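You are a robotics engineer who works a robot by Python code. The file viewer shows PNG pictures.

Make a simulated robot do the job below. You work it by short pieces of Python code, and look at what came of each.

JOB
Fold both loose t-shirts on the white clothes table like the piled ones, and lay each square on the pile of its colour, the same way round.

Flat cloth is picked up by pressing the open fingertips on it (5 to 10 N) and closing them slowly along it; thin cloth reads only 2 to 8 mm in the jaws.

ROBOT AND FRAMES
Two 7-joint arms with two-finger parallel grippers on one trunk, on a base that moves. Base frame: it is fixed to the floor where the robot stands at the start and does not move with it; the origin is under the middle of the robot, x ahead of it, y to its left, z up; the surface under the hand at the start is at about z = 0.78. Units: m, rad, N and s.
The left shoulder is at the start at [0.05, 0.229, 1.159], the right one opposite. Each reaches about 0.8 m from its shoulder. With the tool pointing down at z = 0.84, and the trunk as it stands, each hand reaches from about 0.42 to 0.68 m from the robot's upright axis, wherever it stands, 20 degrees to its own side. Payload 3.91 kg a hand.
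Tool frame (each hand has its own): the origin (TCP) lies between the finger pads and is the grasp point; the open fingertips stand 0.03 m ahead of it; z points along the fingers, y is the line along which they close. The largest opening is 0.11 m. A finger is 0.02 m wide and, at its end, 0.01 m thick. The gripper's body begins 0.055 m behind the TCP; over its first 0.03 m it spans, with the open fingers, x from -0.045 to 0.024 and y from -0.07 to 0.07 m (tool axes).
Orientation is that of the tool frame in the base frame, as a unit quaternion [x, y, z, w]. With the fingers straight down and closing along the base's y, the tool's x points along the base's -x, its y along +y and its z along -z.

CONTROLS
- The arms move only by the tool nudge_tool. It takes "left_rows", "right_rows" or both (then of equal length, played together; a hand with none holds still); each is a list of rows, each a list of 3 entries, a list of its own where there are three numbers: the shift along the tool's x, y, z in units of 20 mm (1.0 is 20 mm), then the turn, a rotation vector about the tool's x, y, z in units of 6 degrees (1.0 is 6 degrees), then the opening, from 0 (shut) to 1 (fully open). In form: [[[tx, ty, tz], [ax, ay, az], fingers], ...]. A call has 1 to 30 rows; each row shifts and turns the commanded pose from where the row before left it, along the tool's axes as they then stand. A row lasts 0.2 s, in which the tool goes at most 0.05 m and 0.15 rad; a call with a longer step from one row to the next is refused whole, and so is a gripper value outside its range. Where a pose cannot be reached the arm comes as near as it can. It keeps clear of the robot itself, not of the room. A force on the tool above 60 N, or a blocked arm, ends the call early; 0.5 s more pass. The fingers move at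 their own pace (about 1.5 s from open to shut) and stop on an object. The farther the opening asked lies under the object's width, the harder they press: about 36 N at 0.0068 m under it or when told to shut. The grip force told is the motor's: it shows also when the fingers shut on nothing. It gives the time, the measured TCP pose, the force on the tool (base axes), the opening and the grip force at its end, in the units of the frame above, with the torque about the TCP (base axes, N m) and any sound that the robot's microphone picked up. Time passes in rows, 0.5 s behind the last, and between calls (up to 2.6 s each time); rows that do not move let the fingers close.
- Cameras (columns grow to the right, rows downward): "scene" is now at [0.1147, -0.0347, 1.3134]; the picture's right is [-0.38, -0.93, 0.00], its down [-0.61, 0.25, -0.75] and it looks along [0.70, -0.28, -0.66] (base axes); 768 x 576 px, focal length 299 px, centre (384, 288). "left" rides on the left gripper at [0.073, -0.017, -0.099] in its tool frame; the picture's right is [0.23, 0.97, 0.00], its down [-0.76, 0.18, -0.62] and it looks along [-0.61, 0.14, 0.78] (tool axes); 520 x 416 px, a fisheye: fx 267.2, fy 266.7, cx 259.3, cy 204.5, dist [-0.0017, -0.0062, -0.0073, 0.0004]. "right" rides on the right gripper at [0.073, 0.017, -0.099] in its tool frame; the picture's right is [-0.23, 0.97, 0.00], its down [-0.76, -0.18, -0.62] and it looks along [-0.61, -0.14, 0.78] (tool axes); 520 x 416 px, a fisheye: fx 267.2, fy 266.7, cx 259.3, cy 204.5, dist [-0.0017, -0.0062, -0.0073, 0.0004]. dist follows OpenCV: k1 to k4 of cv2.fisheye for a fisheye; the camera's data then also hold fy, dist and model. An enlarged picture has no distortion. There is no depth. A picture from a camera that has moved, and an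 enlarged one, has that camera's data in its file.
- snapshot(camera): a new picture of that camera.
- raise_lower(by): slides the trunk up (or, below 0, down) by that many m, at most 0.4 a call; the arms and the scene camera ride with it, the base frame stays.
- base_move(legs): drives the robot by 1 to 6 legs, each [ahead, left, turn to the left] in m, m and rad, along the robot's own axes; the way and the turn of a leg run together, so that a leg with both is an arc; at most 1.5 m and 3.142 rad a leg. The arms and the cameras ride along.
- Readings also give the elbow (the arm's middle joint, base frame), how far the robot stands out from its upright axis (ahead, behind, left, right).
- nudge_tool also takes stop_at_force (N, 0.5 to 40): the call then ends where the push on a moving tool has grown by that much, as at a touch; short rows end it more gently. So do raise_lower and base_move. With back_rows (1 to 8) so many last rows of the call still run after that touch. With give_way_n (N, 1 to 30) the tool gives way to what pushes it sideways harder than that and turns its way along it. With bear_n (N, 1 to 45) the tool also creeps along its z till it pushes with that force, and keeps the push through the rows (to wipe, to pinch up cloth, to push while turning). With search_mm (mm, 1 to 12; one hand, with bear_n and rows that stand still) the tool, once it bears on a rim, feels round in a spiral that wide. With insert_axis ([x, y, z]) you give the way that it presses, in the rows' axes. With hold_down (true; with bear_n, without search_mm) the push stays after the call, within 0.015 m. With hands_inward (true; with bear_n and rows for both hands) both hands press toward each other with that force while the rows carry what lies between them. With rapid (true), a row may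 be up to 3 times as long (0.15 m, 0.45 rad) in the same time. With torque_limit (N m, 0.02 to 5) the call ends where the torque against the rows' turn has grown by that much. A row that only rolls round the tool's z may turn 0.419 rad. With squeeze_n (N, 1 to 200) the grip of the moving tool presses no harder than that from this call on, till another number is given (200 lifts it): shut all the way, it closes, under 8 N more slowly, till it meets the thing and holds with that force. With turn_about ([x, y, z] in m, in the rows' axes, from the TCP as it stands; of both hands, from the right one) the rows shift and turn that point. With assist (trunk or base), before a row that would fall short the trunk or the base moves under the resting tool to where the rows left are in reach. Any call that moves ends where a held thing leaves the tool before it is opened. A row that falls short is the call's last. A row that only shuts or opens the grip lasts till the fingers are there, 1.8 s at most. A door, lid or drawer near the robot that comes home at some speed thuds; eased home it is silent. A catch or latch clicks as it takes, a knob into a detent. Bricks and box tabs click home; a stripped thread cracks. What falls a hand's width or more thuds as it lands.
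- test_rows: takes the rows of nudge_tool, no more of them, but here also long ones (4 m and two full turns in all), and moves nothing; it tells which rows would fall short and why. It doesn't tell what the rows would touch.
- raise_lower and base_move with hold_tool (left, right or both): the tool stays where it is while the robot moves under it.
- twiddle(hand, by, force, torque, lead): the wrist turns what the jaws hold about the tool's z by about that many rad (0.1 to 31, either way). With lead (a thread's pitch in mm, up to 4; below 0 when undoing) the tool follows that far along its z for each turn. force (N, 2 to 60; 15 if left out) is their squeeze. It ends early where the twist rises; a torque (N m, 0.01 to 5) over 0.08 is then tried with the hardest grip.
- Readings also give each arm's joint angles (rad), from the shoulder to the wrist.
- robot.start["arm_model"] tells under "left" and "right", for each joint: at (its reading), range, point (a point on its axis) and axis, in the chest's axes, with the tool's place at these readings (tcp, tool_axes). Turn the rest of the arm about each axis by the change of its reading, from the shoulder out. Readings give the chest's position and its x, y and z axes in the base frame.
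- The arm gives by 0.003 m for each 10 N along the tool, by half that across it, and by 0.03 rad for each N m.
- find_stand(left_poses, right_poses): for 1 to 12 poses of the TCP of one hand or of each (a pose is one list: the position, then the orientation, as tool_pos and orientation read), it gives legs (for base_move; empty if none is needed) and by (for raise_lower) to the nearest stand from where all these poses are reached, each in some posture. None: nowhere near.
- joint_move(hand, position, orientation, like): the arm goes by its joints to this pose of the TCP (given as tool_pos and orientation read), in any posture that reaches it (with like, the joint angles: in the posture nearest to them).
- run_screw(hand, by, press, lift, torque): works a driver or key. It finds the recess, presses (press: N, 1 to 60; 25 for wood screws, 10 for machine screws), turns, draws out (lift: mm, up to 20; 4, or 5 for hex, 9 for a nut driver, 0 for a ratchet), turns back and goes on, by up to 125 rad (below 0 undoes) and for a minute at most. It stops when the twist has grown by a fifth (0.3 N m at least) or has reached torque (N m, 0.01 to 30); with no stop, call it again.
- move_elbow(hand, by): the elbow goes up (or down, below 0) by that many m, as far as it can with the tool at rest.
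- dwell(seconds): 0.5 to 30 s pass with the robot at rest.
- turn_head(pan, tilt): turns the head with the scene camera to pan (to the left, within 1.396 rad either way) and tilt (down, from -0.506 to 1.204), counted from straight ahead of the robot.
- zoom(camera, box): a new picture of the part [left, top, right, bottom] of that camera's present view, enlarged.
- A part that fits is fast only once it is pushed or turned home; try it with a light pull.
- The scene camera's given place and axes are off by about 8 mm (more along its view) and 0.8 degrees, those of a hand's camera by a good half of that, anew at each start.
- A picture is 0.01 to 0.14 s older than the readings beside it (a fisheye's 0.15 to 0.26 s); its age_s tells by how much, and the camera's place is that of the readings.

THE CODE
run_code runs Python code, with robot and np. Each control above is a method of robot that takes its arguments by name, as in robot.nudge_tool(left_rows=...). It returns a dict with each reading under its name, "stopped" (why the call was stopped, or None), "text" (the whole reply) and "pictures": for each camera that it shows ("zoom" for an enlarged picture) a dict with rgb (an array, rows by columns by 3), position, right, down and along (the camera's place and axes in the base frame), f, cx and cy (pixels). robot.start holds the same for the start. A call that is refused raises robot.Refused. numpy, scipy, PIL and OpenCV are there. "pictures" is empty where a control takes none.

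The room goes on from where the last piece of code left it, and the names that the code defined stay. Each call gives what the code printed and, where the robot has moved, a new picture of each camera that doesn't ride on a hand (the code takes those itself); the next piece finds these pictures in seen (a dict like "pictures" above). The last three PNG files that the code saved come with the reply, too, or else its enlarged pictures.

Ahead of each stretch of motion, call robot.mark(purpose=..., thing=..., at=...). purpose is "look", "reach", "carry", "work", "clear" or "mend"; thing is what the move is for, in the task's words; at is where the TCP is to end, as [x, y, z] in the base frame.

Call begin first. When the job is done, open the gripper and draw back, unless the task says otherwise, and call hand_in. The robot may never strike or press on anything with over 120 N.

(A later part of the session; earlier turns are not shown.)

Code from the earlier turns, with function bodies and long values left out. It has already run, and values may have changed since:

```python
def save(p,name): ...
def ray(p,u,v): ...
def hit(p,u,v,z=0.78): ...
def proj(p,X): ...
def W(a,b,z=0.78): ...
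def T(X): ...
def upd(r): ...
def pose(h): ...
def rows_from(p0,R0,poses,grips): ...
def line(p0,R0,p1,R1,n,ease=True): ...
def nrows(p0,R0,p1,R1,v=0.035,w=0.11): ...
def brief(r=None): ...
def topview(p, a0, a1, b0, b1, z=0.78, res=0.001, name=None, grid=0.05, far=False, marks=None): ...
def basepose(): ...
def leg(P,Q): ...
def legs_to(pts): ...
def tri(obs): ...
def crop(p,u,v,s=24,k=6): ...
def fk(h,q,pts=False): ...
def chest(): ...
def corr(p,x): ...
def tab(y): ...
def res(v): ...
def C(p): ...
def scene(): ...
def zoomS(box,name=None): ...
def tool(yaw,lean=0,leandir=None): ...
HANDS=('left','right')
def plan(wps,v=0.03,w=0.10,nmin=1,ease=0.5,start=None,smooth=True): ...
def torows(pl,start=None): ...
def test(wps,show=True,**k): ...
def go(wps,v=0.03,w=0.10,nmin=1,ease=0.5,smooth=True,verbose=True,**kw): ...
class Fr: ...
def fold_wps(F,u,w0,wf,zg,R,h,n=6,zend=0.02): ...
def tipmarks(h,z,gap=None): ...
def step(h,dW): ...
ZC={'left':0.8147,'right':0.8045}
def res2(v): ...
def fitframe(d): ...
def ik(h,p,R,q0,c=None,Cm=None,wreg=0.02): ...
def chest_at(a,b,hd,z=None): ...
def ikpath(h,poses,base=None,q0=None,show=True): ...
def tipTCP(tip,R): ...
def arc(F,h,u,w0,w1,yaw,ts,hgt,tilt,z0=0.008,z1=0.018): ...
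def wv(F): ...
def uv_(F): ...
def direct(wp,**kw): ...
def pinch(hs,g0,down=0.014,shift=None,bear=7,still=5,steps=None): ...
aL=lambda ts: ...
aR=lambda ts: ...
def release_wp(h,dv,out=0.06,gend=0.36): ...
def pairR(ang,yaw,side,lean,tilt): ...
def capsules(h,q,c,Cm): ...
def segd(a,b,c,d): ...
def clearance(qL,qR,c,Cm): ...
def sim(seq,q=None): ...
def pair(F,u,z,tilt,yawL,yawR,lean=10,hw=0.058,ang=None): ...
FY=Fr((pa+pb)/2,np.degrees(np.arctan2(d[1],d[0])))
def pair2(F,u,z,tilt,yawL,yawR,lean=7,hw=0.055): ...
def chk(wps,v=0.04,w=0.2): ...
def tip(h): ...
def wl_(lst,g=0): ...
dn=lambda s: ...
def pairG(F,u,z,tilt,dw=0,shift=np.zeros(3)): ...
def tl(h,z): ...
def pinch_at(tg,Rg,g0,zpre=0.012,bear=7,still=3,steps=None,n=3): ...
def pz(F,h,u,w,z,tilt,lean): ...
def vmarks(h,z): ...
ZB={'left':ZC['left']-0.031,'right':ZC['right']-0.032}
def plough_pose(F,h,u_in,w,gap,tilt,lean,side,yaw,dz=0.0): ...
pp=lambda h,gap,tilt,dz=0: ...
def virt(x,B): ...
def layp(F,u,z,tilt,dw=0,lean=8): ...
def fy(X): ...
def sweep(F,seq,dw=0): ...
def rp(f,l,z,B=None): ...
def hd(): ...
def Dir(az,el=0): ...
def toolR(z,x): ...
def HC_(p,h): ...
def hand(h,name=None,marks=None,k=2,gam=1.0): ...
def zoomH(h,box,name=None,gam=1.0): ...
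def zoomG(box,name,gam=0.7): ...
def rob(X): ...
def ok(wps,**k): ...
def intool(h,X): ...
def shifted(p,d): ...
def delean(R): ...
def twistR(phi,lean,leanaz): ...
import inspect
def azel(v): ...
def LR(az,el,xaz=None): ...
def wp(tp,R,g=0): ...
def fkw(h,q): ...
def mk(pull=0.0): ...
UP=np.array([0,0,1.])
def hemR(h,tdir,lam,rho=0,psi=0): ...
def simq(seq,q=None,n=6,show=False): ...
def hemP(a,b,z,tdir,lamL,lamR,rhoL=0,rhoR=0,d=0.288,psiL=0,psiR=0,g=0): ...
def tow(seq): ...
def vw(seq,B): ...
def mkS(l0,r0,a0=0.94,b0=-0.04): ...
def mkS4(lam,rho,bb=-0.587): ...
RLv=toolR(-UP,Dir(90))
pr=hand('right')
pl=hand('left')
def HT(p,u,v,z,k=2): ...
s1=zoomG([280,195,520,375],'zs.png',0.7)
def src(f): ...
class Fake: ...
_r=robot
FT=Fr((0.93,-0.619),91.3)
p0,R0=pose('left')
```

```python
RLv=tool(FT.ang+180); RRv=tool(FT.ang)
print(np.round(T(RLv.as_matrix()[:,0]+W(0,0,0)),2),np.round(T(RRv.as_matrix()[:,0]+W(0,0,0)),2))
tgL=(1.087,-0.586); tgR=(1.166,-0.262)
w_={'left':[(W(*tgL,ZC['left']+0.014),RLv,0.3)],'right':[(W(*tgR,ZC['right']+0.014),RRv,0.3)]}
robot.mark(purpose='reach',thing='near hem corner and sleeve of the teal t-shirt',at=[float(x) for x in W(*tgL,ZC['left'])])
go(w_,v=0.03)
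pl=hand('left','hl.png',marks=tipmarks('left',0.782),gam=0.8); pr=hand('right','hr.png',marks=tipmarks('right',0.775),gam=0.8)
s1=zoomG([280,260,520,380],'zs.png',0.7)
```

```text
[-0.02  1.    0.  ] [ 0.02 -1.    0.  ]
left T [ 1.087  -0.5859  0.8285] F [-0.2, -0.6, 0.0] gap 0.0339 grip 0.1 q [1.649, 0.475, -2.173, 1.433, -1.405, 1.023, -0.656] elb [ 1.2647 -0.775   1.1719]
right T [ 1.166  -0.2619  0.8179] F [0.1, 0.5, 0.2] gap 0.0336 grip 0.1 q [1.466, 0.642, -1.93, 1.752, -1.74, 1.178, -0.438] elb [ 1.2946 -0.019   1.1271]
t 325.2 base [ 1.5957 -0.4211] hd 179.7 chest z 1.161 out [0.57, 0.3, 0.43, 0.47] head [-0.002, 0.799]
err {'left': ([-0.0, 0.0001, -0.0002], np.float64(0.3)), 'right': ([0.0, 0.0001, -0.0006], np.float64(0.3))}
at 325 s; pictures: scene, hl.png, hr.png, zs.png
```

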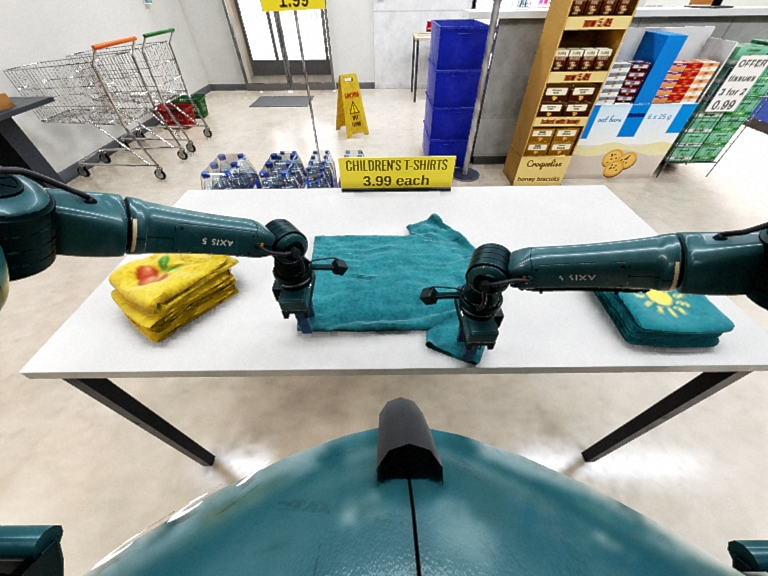

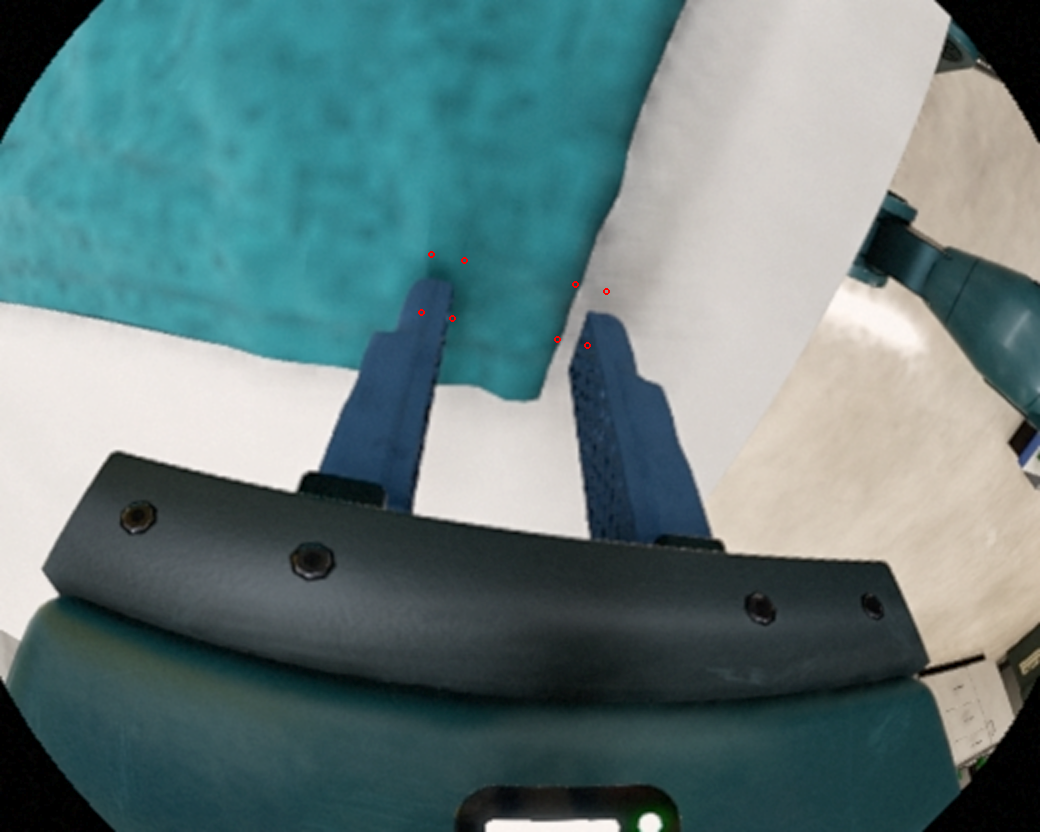

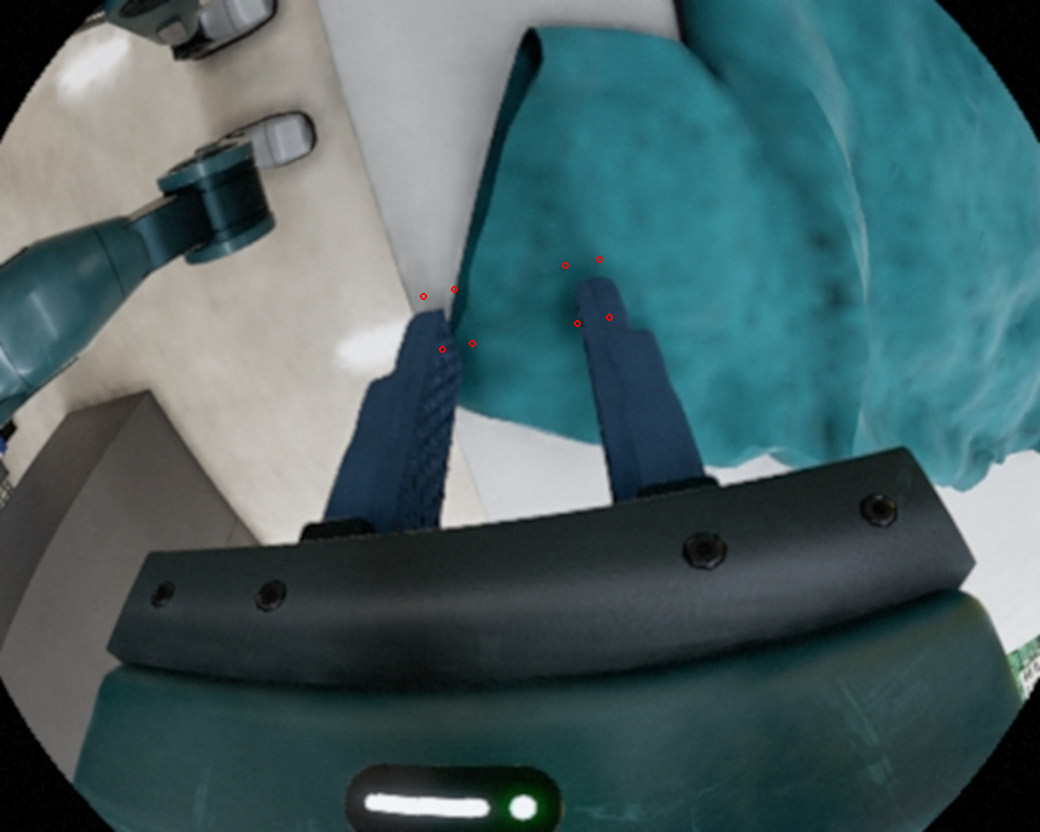

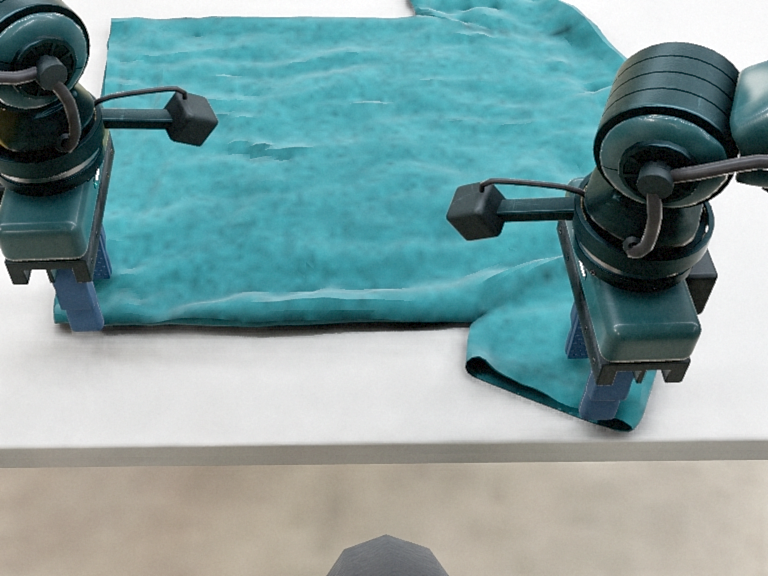

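```python
pinch(['left','right'],0.3,down=0.014,still=4)
pl=hand('left','hl.png',gam=0.8); pr=hand('right','hr.png',gam=0.8)
s1=zoomG([280,195,520,375],'zs.png',0.7)
```

```text
left T [ 1.0862 -0.5857  0.8146] F [-1.1, 0.9, 6.2] gap 0.0035 grip 8.9 q [1.616, 0.468, -2.176, 1.412, -1.428, 0.991, -0.651] elb [ 1.2625 -0.7723  1.1629]
right T [ 1.1657 -0.2622  0.8054] F [0.3, 0.9, 8.6] gap 0.0029 grip 6.7 q [1.436, 0.634, -1.932, 1.73, -1.763, 1.157, -0.442] elb [ 1.2948 -0.0211  1.1189]
t 332.9 base [ 1.5957 -0.4211] hd 179.7 chest z 1.1611 out [0.57, 0.3, 0.43, 0.46] head [-0.002, 0.799]
at 333 s; pictures: scene, hl.png, hr.png, zs.png
```

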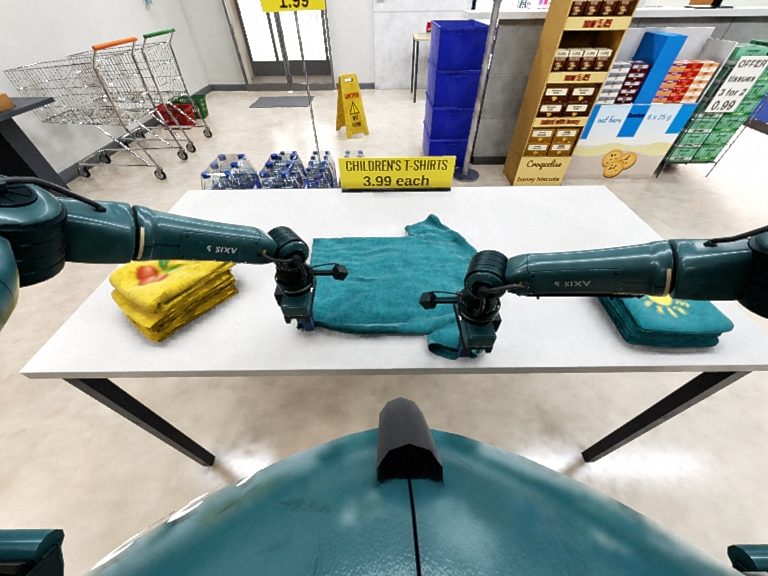

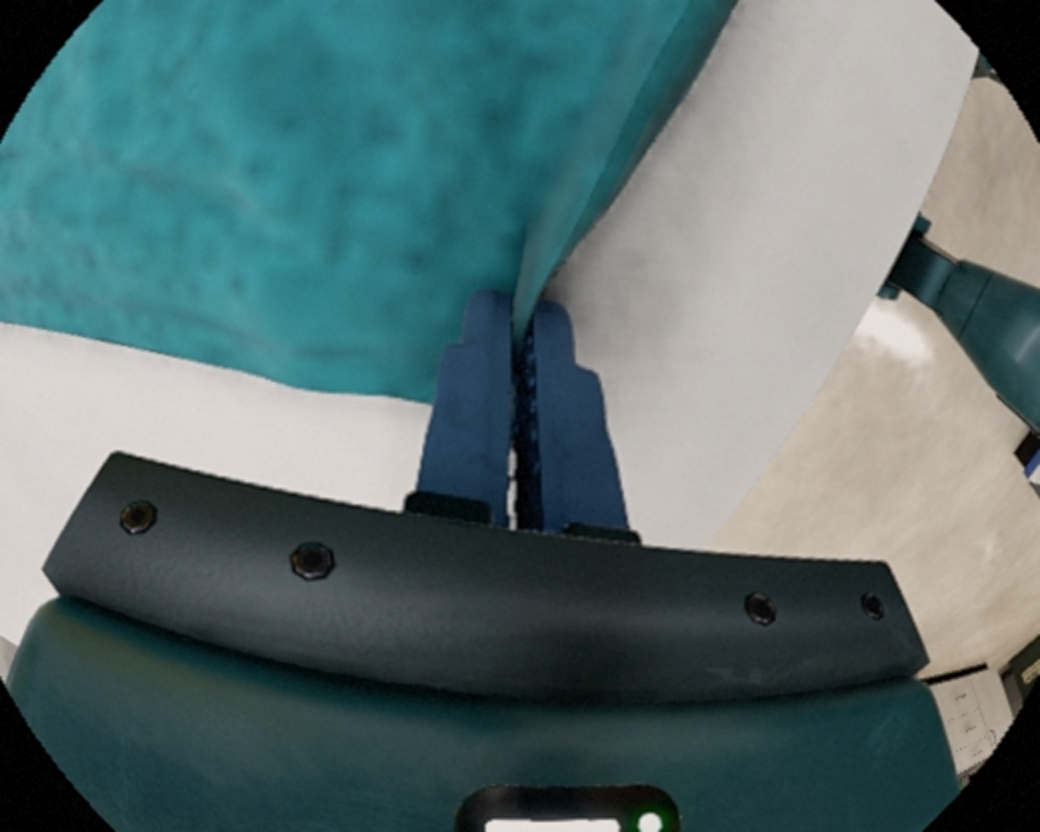

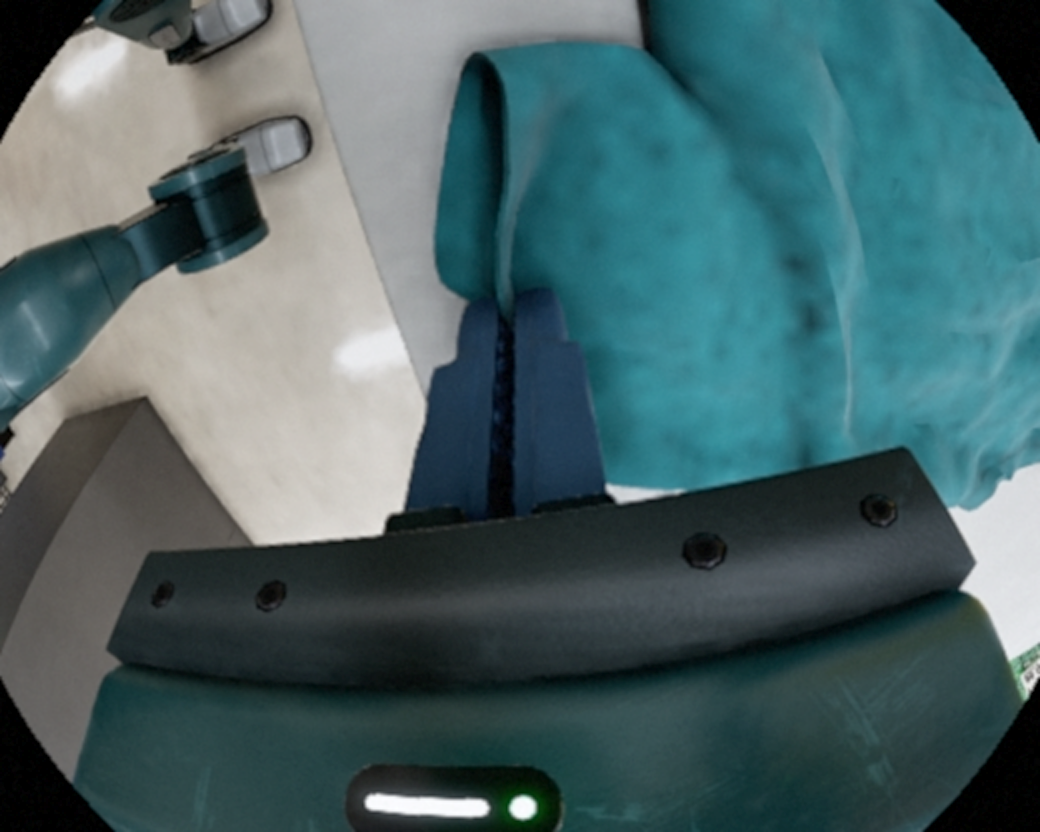

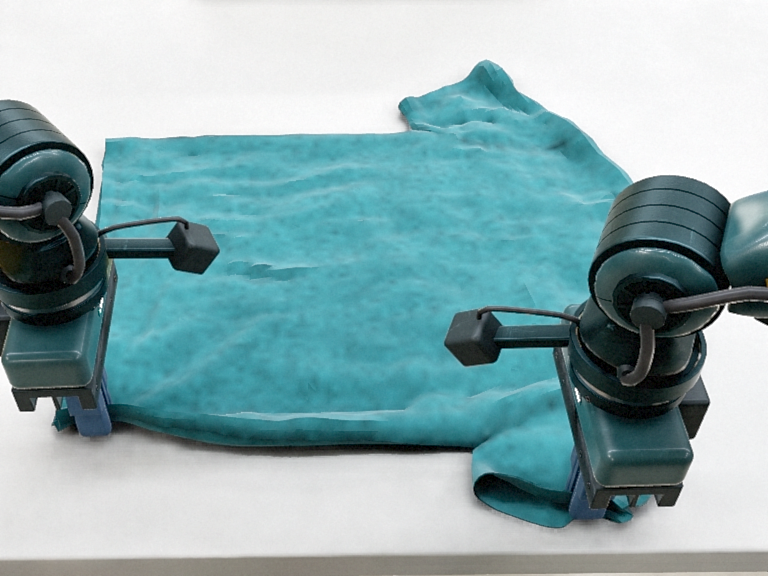

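```python
def HZ(p,u,v,z=0.785): return np.round(T(hit(p,u,v,z)),4)
print('hemF',HZ(s1,106,138),'slF tip',HZ(s1,487,61,0.80),'slF bot',HZ(s1,400,103,0.79),'apF',HZ(s1,408,132))
dv=Dir(0)*0.10
w_={}
for h in HANDS:
    p_,R_=pose(h); z=ZC[h]+0.012
    a_,b_,_=T(p_)
    w_[h]=[(W(a_+0.012,b_,z),R_,0),(W(a_+0.098,b_,z),R_,0)]
t=ok(w_); print(t); chk(w_)
if t[0]:
    robot.mark(purpose='work',thing='draw the teal t-shirt nearer by its near side',at=[float(x) for x in w_['left'][-1][0]])
    go(w_,v=0.02)
s1=zoomG([270,205,530,400],'zs.png',0.7)
topview(s1,0.7,1.3,-0.7,-0.1,z=0.785,res=0.0007,name='tv.png',far=True)
```

```text
hemF [ 0.7637 -0.6312  0.785 ] slF tip [ 0.6658 -0.2651  0.8   ] slF bot [ 0.7214 -0.3545  0.79  ] apF [ 0.7613 -0.3493  0.785 ]
(True, 'every row is in reach')
clearance [0.14 0.14 0.14] ikerr 0.0 {'left': [1.73, 0.61, -2.26, 1.87, -1.64, 0.95, -0.3], 'right': [1.44, 0.76, -1.98, 2.12, -1.94, 1.2, -0.15]}
left T [ 1.185  -0.5855  0.8245] F [-0.5, -0.1, 0.0] gap 0.0035 grip 8.6 q [1.679, 0.632, -2.199, 1.864, -1.655, 1.004, -0.316] elb [ 1.2878 -0.8177  1.1759]
right T [ 1.2643 -0.2615  0.8137] F [-0.2, 0.5, -0.1] gap 0.0026 grip 6.4 q [1.431, 0.761, -1.981, 2.114, -1.934, 1.199, -0.157] elb [1.3189 0.0111 1.1189]
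t 334.7 base [ 1.5957 -0.4211] hd 179.7 chest z 1.1601 out [0.47, 0.3, 0.47, 0.5] head [-0.002, 0.799]
err {'left': ([0.0008, 0.0003, -0.0022], np.float64(0.8)), 'right': ([0.0006, 0.0007, -0.0028], np.float64(0.5))}
at 335 s; pictures: scene, zs.png, tv.png
```

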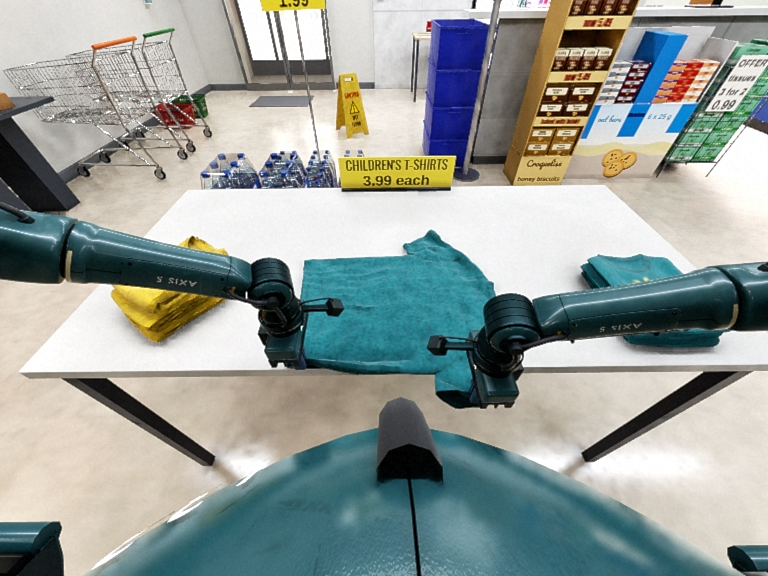

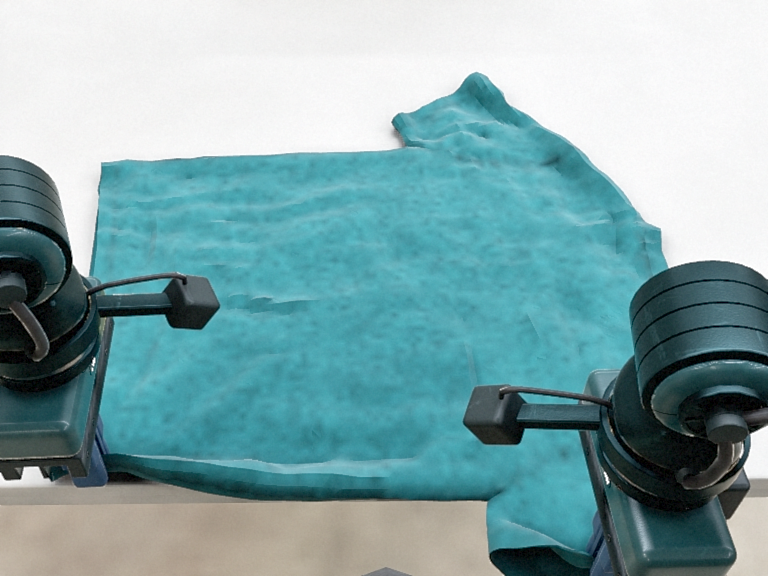

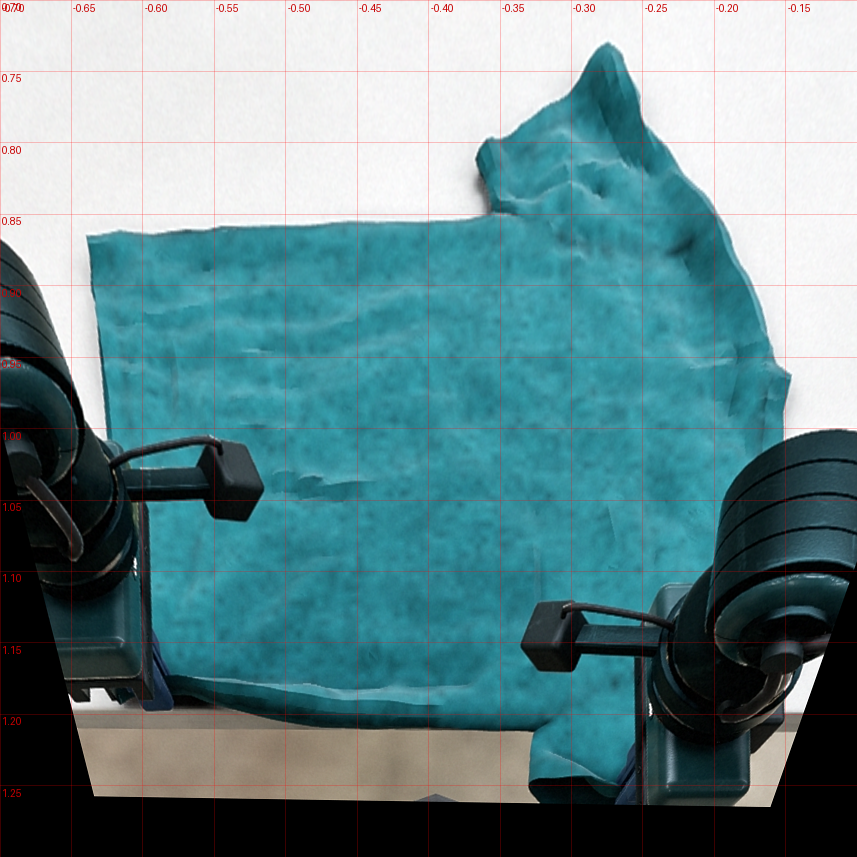

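```python
FT2=Fr((1.043,-0.626),93.3)
g0={h:FT2.inv(T(tip(h))[:2]) for h in HANDS}; print(g0)
SUMT=0.207
yaw={'left':FT2.ang+180,'right':FT2.ang}
hg={'left':0.028,'right':0.088}
def arcs(ts,tilt=32):
    return {h:arc(FT2,h,g0[h][0],g0[h][1],-SUMT-g0[h][1],yaw[h],ts,hg[h],tilt,z0=0.011) for h in HANDS}
A1=arcs([0.15,0.3,0.42,0.52]); A2=arcs([0.62,0.74,0.87,1.0])
B4=(1.412,-0.44,180)
chk(A1); print(ok(A1))
o,q=simq([(basepose()[:2].tolist()+[hd()],{h:A1[h][i] for h in HANDS}) for i in range(4)]+[(B4,{h:A1[h][-1] for h in HANDS})]+[(B4,{h:A2[h][i] for h in HANDS}) for i in range(4)],show=True)
v={h:[virt(x,B4) for x in [A1[h][-1]]+A2[h]] for h in HANDS}
print(ok(v))
for i in range(4): print(np.linalg.norm(A1['left'][i][0]-A1['right'][i][0]),np.linalg.norm(A2['left'][i][0]-A2['right'][i][0]))
print(np.linalg.norm(tip('left')-tip('right')))
```

```text
{'left': array([ 0.0323, -0.144 ]), 'right': array([ 0.3511, -0.2421])}
clearance [0.14 0.13 0.13 0.12 0.12] ikerr 0.0 {'left': [1.59, 0.49, -2.04, 1.34, -1.15, 1.38, -0.78], 'right': [1.53, 0.42, -1.77, 1.21, -1.29, 1.64, -0.86]}
(True, 'every row is in reach')
(0.0, 0.0, 0.14) [ 1.68  0.62 -2.15  1.79 -1.48  1.09 -0.42] [ 1.52  0.76 -1.91  2.06 -1.68  1.29 -0.32]
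(0.0, 0.0, 0.13) [ 1.66  0.59 -2.11  1.65 -1.32  1.19 -0.57] [ 1.56  0.68 -1.84  1.84 -1.46  1.41 -0.51]
(0.0, 0.0, 0.12) [ 1.64  0.54 -2.07  1.5  -1.22  1.28 -0.68] [ 1.56  0.57 -1.8   1.55 -1.34  1.52 -0.68]
(0.0, 0.0, 0.12) [ 1.6   0.49 -2.05  1.36 -1.15  1.37 -0.78] [ 1.54  0.43 -1.79  1.24 -1.28  1.62 -0.85]
(0.0, 0.0, 0.12) [ 1.68  0.68 -2.16  2.12 -1.38  1.14 -0.23] [ 1.57  0.81 -1.84  2.1  -1.37  1.46 -0.38]
(0.0, 0.0, 0.13) [ 1.65  0.67 -2.14  2.02 -1.28  1.19 -0.34] [ 1.55  0.72 -1.83  1.87 -1.29  1.53 -0.53]
(0.0, 0.0, 0.13) [ 1.61  0.64 -2.11  1.89 -1.18  1.25 -0.45] [ 1.5   0.6  -1.83  1.57 -1.23  1.6  -0.69]
(0.0, 0.0, 0.14) [ 1.57  0.61 -2.11  1.8  -1.14  1.28 -0.52] [ 1.43  0.49 -1.83  1.32 -1.22  1.63 -0.83]
(0.0, 0.0, 0.14) [ 1.55  0.6  -2.11  1.77 -1.15  1.27 -0.54] [ 1.37  0.42 -1.85  1.19 -1.25  1.6  -0.9 ]
(True, 'every row is in reach')
0.3309773867184016 0.3240353922778893
0.3262073195323263 0.32749134342686165
0.3232766657928666 0.33152217854194055
0.32268106065128677 0.3336808197287983
0.3336996820588771
at 335 s; pictures: scene
```

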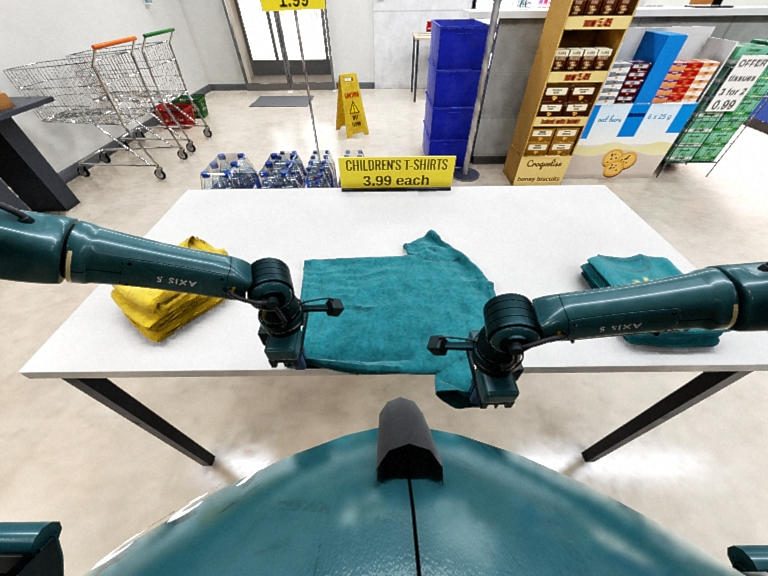

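```python
B4=(1.412,-0.46,180)
robot.mark(purpose='work',thing='fold the near side of the teal t-shirt in',at=[float(x) for x in A2['left'][-1][0]])
go(A1,v=0.022,w=0.07)
r=robot.base_move(legs=legs_to([B4]),hold_tool='both'); upd(r); brief(r); print(r['stopped'])
s1=zoomG([180,230,600,560],'zs.png',0.7)
```

```text
left T [ 1.1301 -0.5897  0.8551] F [-0.6, 0.3, 0.1] gap 0.0035 grip 8.6 q [1.595, 0.487, -2.046, 1.328, -1.152, 1.379, -0.787] elb [ 1.2652 -0.7766  1.159 ]
right T [ 1.1076 -0.2718  0.9058] F [0.0, 0.3, -0.1] gap 0.0026 grip 5.9 q [1.545, 0.417, -1.787, 1.222, -1.281, 1.62, -0.855] elb [ 1.2605 -0.0818  1.149 ]
t 337.8 base [ 1.5957 -0.4211] hd 179.7 chest z 1.1608 out [0.62, 0.3, 0.43, 0.4] head [-0.002, 0.799]
err {'left': ([-0.0012, -0.0011, -0.0002], np.float64(0.4)), 'right': ([0.0008, -0.0011, 0.0008], np.float64(0.5))}
left T [ 1.1317 -0.5904  0.8542] F [-0.8, 0.1, 0.0] gap 0.0035 grip 9.3 q [1.679, 0.616, -2.152, 2.087, -1.36, 1.119, -0.197] elb [ 1.105  -0.8546  1.177 ]
right T [ 1.1077 -0.2723  0.9053] F [0.1, 0.3, 0.0] gap 0.0026 grip 6.3 q [1.585, 0.864, -1.855, 2.1, -1.37, 1.48, -0.438] elb [ 1.1497 -0.0076  1.157 ]
t 342.4 base [ 1.4159 -0.4561] hd 180.0 chest z 1.1601 out [0.43, 0.3, 0.47, 0.52] head [-0.002, 0.799]
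None
at 342 s; pictures: scene, zs.png
```

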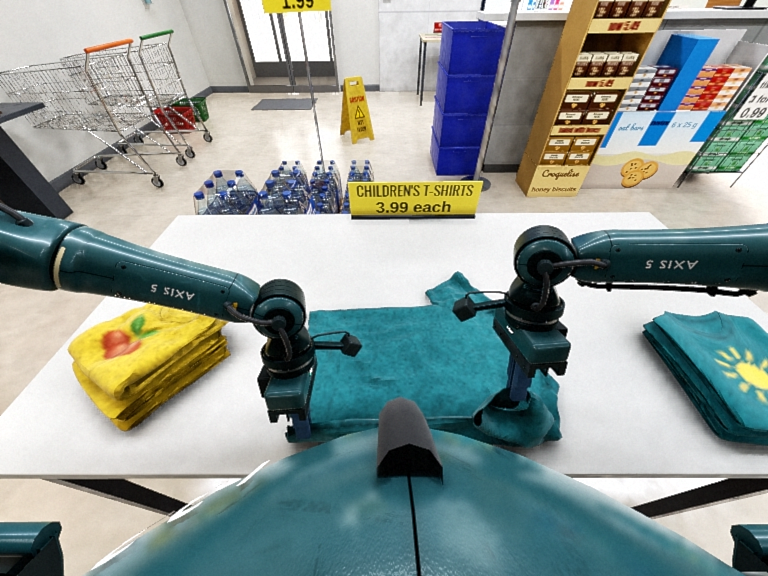

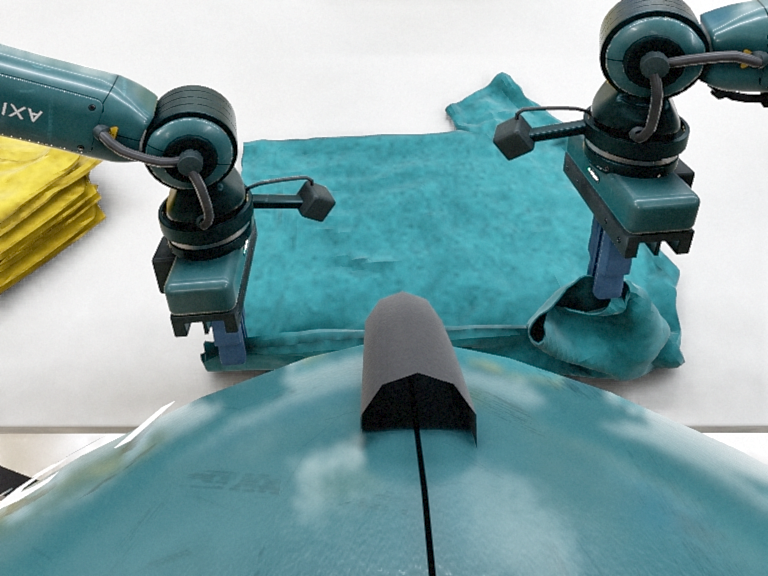

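```python
t=ok(A2); print(t)
if t[0]: go(A2,v=0.02,w=0.07)
s1=zoomG([230,250,600,500],'zs.png',0.7)
pl=hand('left','hl.png',gam=0.8); pr=hand('right','hr.png',gam=0.8)
```

```text
(True, 'every row is in reach')
left T [ 1.088  -0.5907  0.8282] F [-1.0, 0.6, 0.7] gap 0.0035 grip 8.4 q [1.541, 0.541, -2.093, 1.731, -1.133, 1.269, -0.513] elb [ 1.093  -0.8334  1.1419]
right T [ 0.9719 -0.2783  0.8176] F [0.1, 0.5, 0.3] gap 0.0026 grip 6.1 q [1.367, 0.461, -1.841, 1.178, -1.262, 1.611, -0.942] elb [ 1.0874 -0.1099  1.097 ]
t 344.7 base [ 1.4158 -0.456 ] hd 180.0 chest z 1.1601 out [0.61, 0.3, 0.45, 0.42] head [-0.002, 0.799]
err {'left': ([-0.0001, 0.0003, 0.0001], np.float64(0.1)), 'right': ([0.0, 0.0001, -0.0003], np.float64(0.2))}
at 345 s; pictures: scene, zs.png, hl.png, hr.png
```

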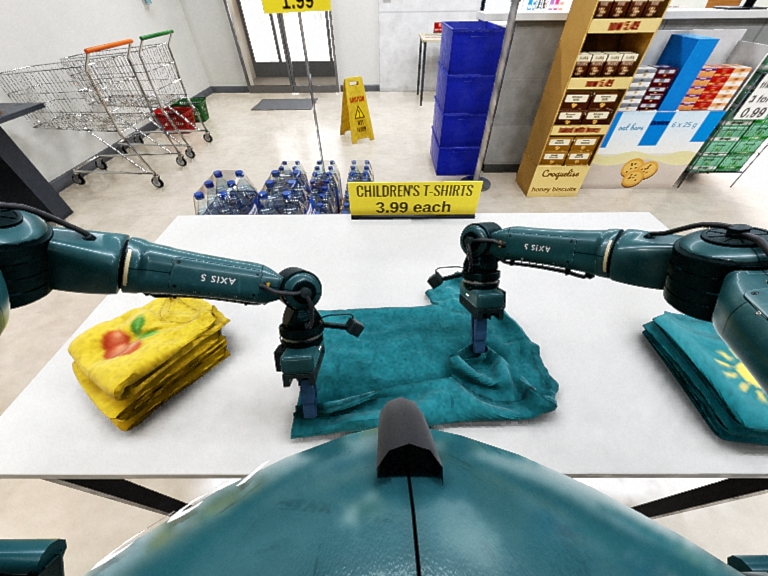

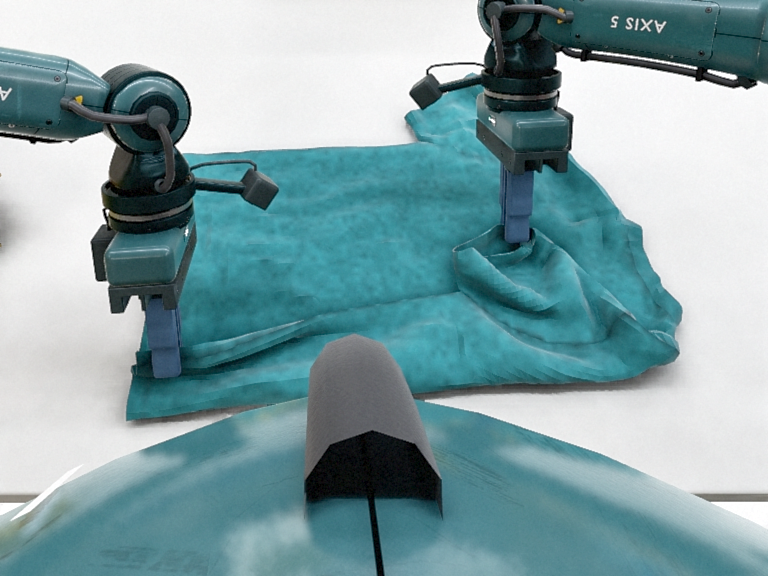

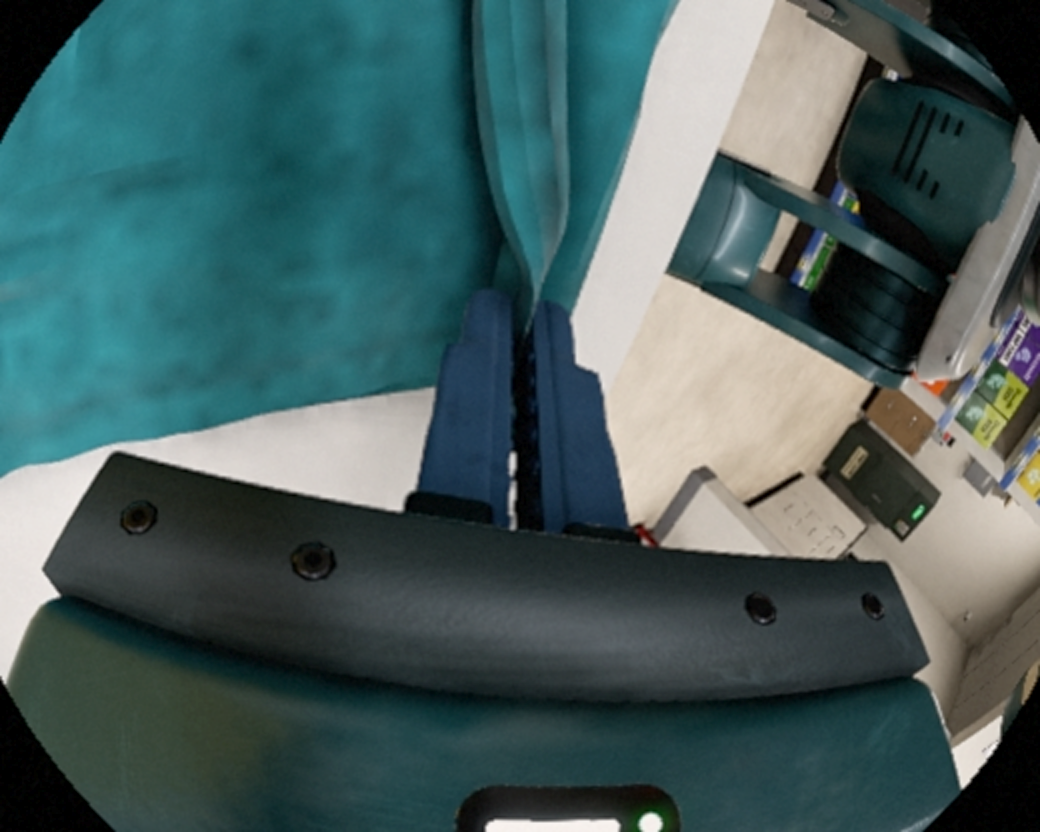

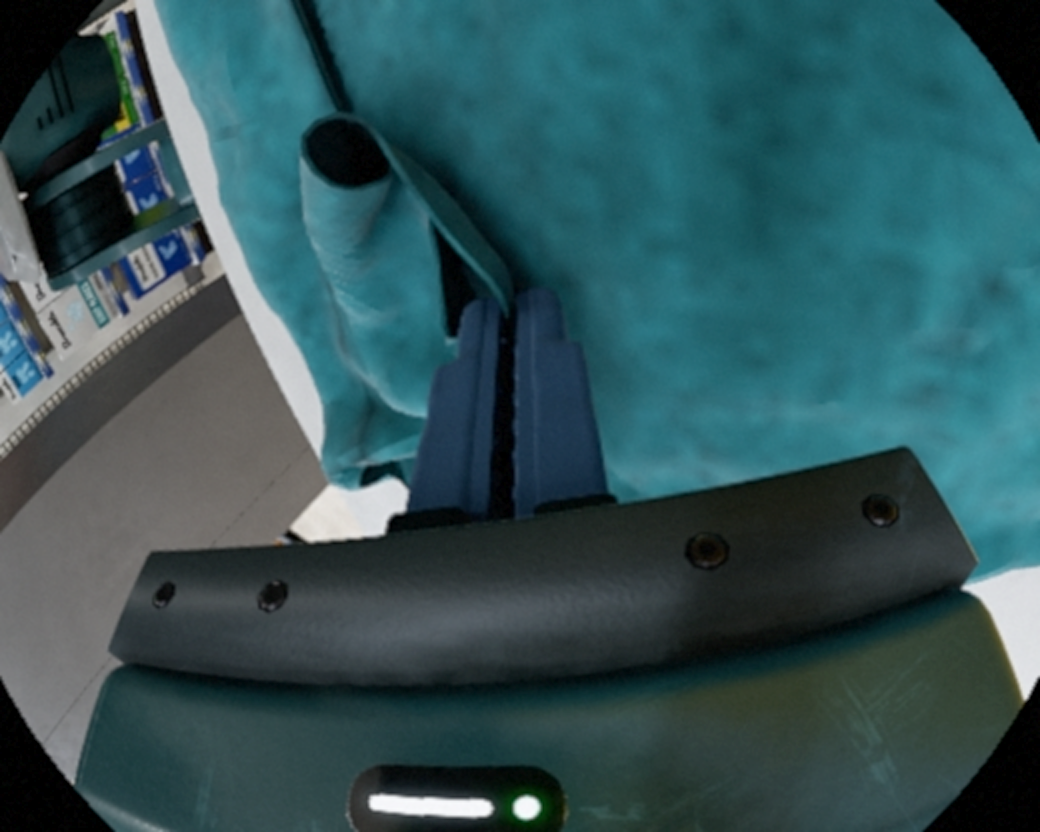

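```python
def FI(F,p,u,v,z=0.785,k=1): return np.round(F.inv(T(hit(p,u/k,v/k,z))[:2]),4)
for nm,px,z in [('hem fold',(127,420),0.782),('e1',(200,412),0.783),('e2',(290,399),0.785),('e3',(430,393),0.785),('e4',(520,383),0.785),('e5',(600,381),0.785),('sh',(668,364),0.785),('sh2',(679,345),0.79),('neckN',(682,310),0.785),('neckF',(640,226),0.785),('far1',(190,154),0.785),('apF',(418,143),0.785)]:
    print(nm,FI(FT2,s1,*px,z))
marks=[FT2(u,w,0.785) for u in np.arange(0,0.5,0.02) for w in (-0.095,0,0.095)]
topview(s1,0.72,1.22,-0.7,-0.1,z=0.787,res=0.0007,name='tv.png',far=True,marks=marks)
s2=zoomG([430,320,570,430],'zs2.png',0.7)
```

```text
hem fold [-0.0031 -0.0987]
e1 [ 0.0558 -0.0967]
e2 [ 0.1294 -0.092 ]
e3 [ 0.2451 -0.0948]
e4 [ 0.3214 -0.0917]
e5 [ 0.3883 -0.0944]
sh [ 0.451  -0.0844]
sh2 [ 0.4649 -0.071 ]
neckN [ 0.4854 -0.038 ]
neckF [0.4851 0.0515]
far1 [0.0252 0.1774]
apF [0.2819 0.1758]
at 345 s; pictures: tv.png, zs2.png
```

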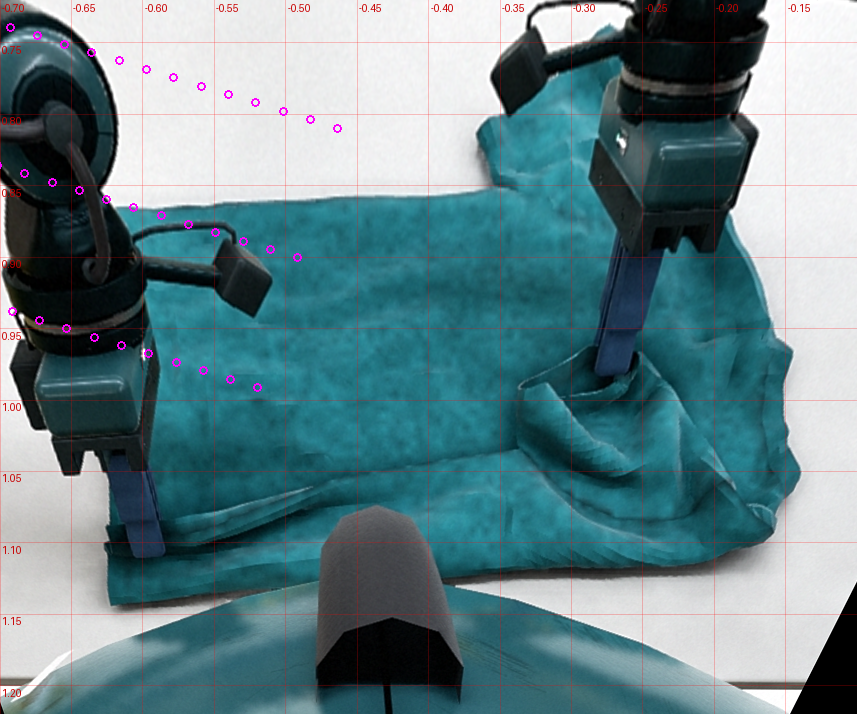

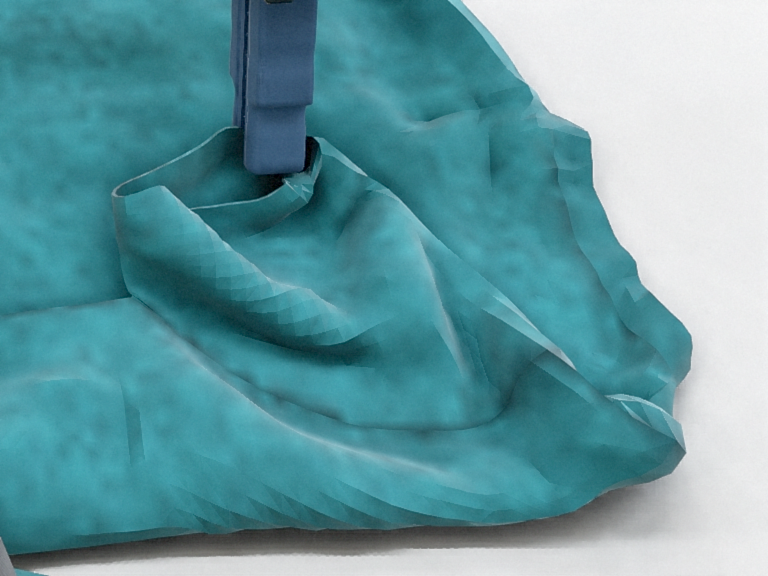

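```python
def rel2(h,dvec,pull,drift=0.016,out=0.07,gend=0.3):
    p_,R_=pose(h); zt=R_.apply([0,0,1.])
    seq=[(pull,0,0,0),(pull+0.25*drift,0.001,0,0.14),(pull+0.6*drift,0.003,0,0.2),(pull+drift,0.007,0,0.24),(pull+drift+0.003,0.012,0.012,0.28),(pull+drift+0.004,0.014,0.036,gend),(pull+drift+0.004,0.016,out,gend)]
    return [(p_+dvec*a+UP*b-zt*c,R_,g) for a,b,c,g in seq]
fw=Dir(FT2.ang+90)
w_={'left':rel2('left',fw,0.004,0.012),'right':rel2('right',fw,0.006,0.018,out=0.05)}
t=ok(w_); print(t); chk(w_)
if t[0]:
    robot.mark(purpose='clear',thing='near flap of the teal t-shirt',at=[float(x) for x in w_['left'][-1][0]])
    direct(w_)
s1=zoomG([230,250,600,500],'zs.png',0.7)
topview(s1,0.72,1.22,-0.7,-0.1,z=0.787,res=0.0007,name='tv.png',far=True)
pr=hand('right','hr.png',gam=0.8)
```

```text
(True, 'every row is in reach')
clearance [0.15 0.15 0.14] ikerr 0.0 {'left': [1.66, 0.53, -2.01, 1.59, -1.0, 1.47, -0.6], 'right': [1.45, 0.34, -1.8, 0.91, -1.22, 1.77, -1.06]}
left T [ 1.0311 -0.5936  0.9042] F [-0.7, 0.2, 0.0] gap 0.0339 grip 0.0 q [1.665, 0.522, -2.014, 1.593, -1.002, 1.468, -0.604] elb [ 1.0896 -0.8269  1.18  ]
right T [ 0.9178 -0.2815  0.8765] F [0.0, 0.5, 0.2] gap 0.0342 grip 0.1 q [1.445, 0.333, -1.798, 0.901, -1.223, 1.777, -1.068] elb [ 1.0703 -0.1471  1.1201]
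t 346.7 base [ 1.4158 -0.456 ] hd 180.0 chest z 1.1626 out [0.66, 0.3, 0.44, 0.38] head [-0.002, 0.799]
at 347 s; pictures: scene, zs.png, tv.png, hr.png
```

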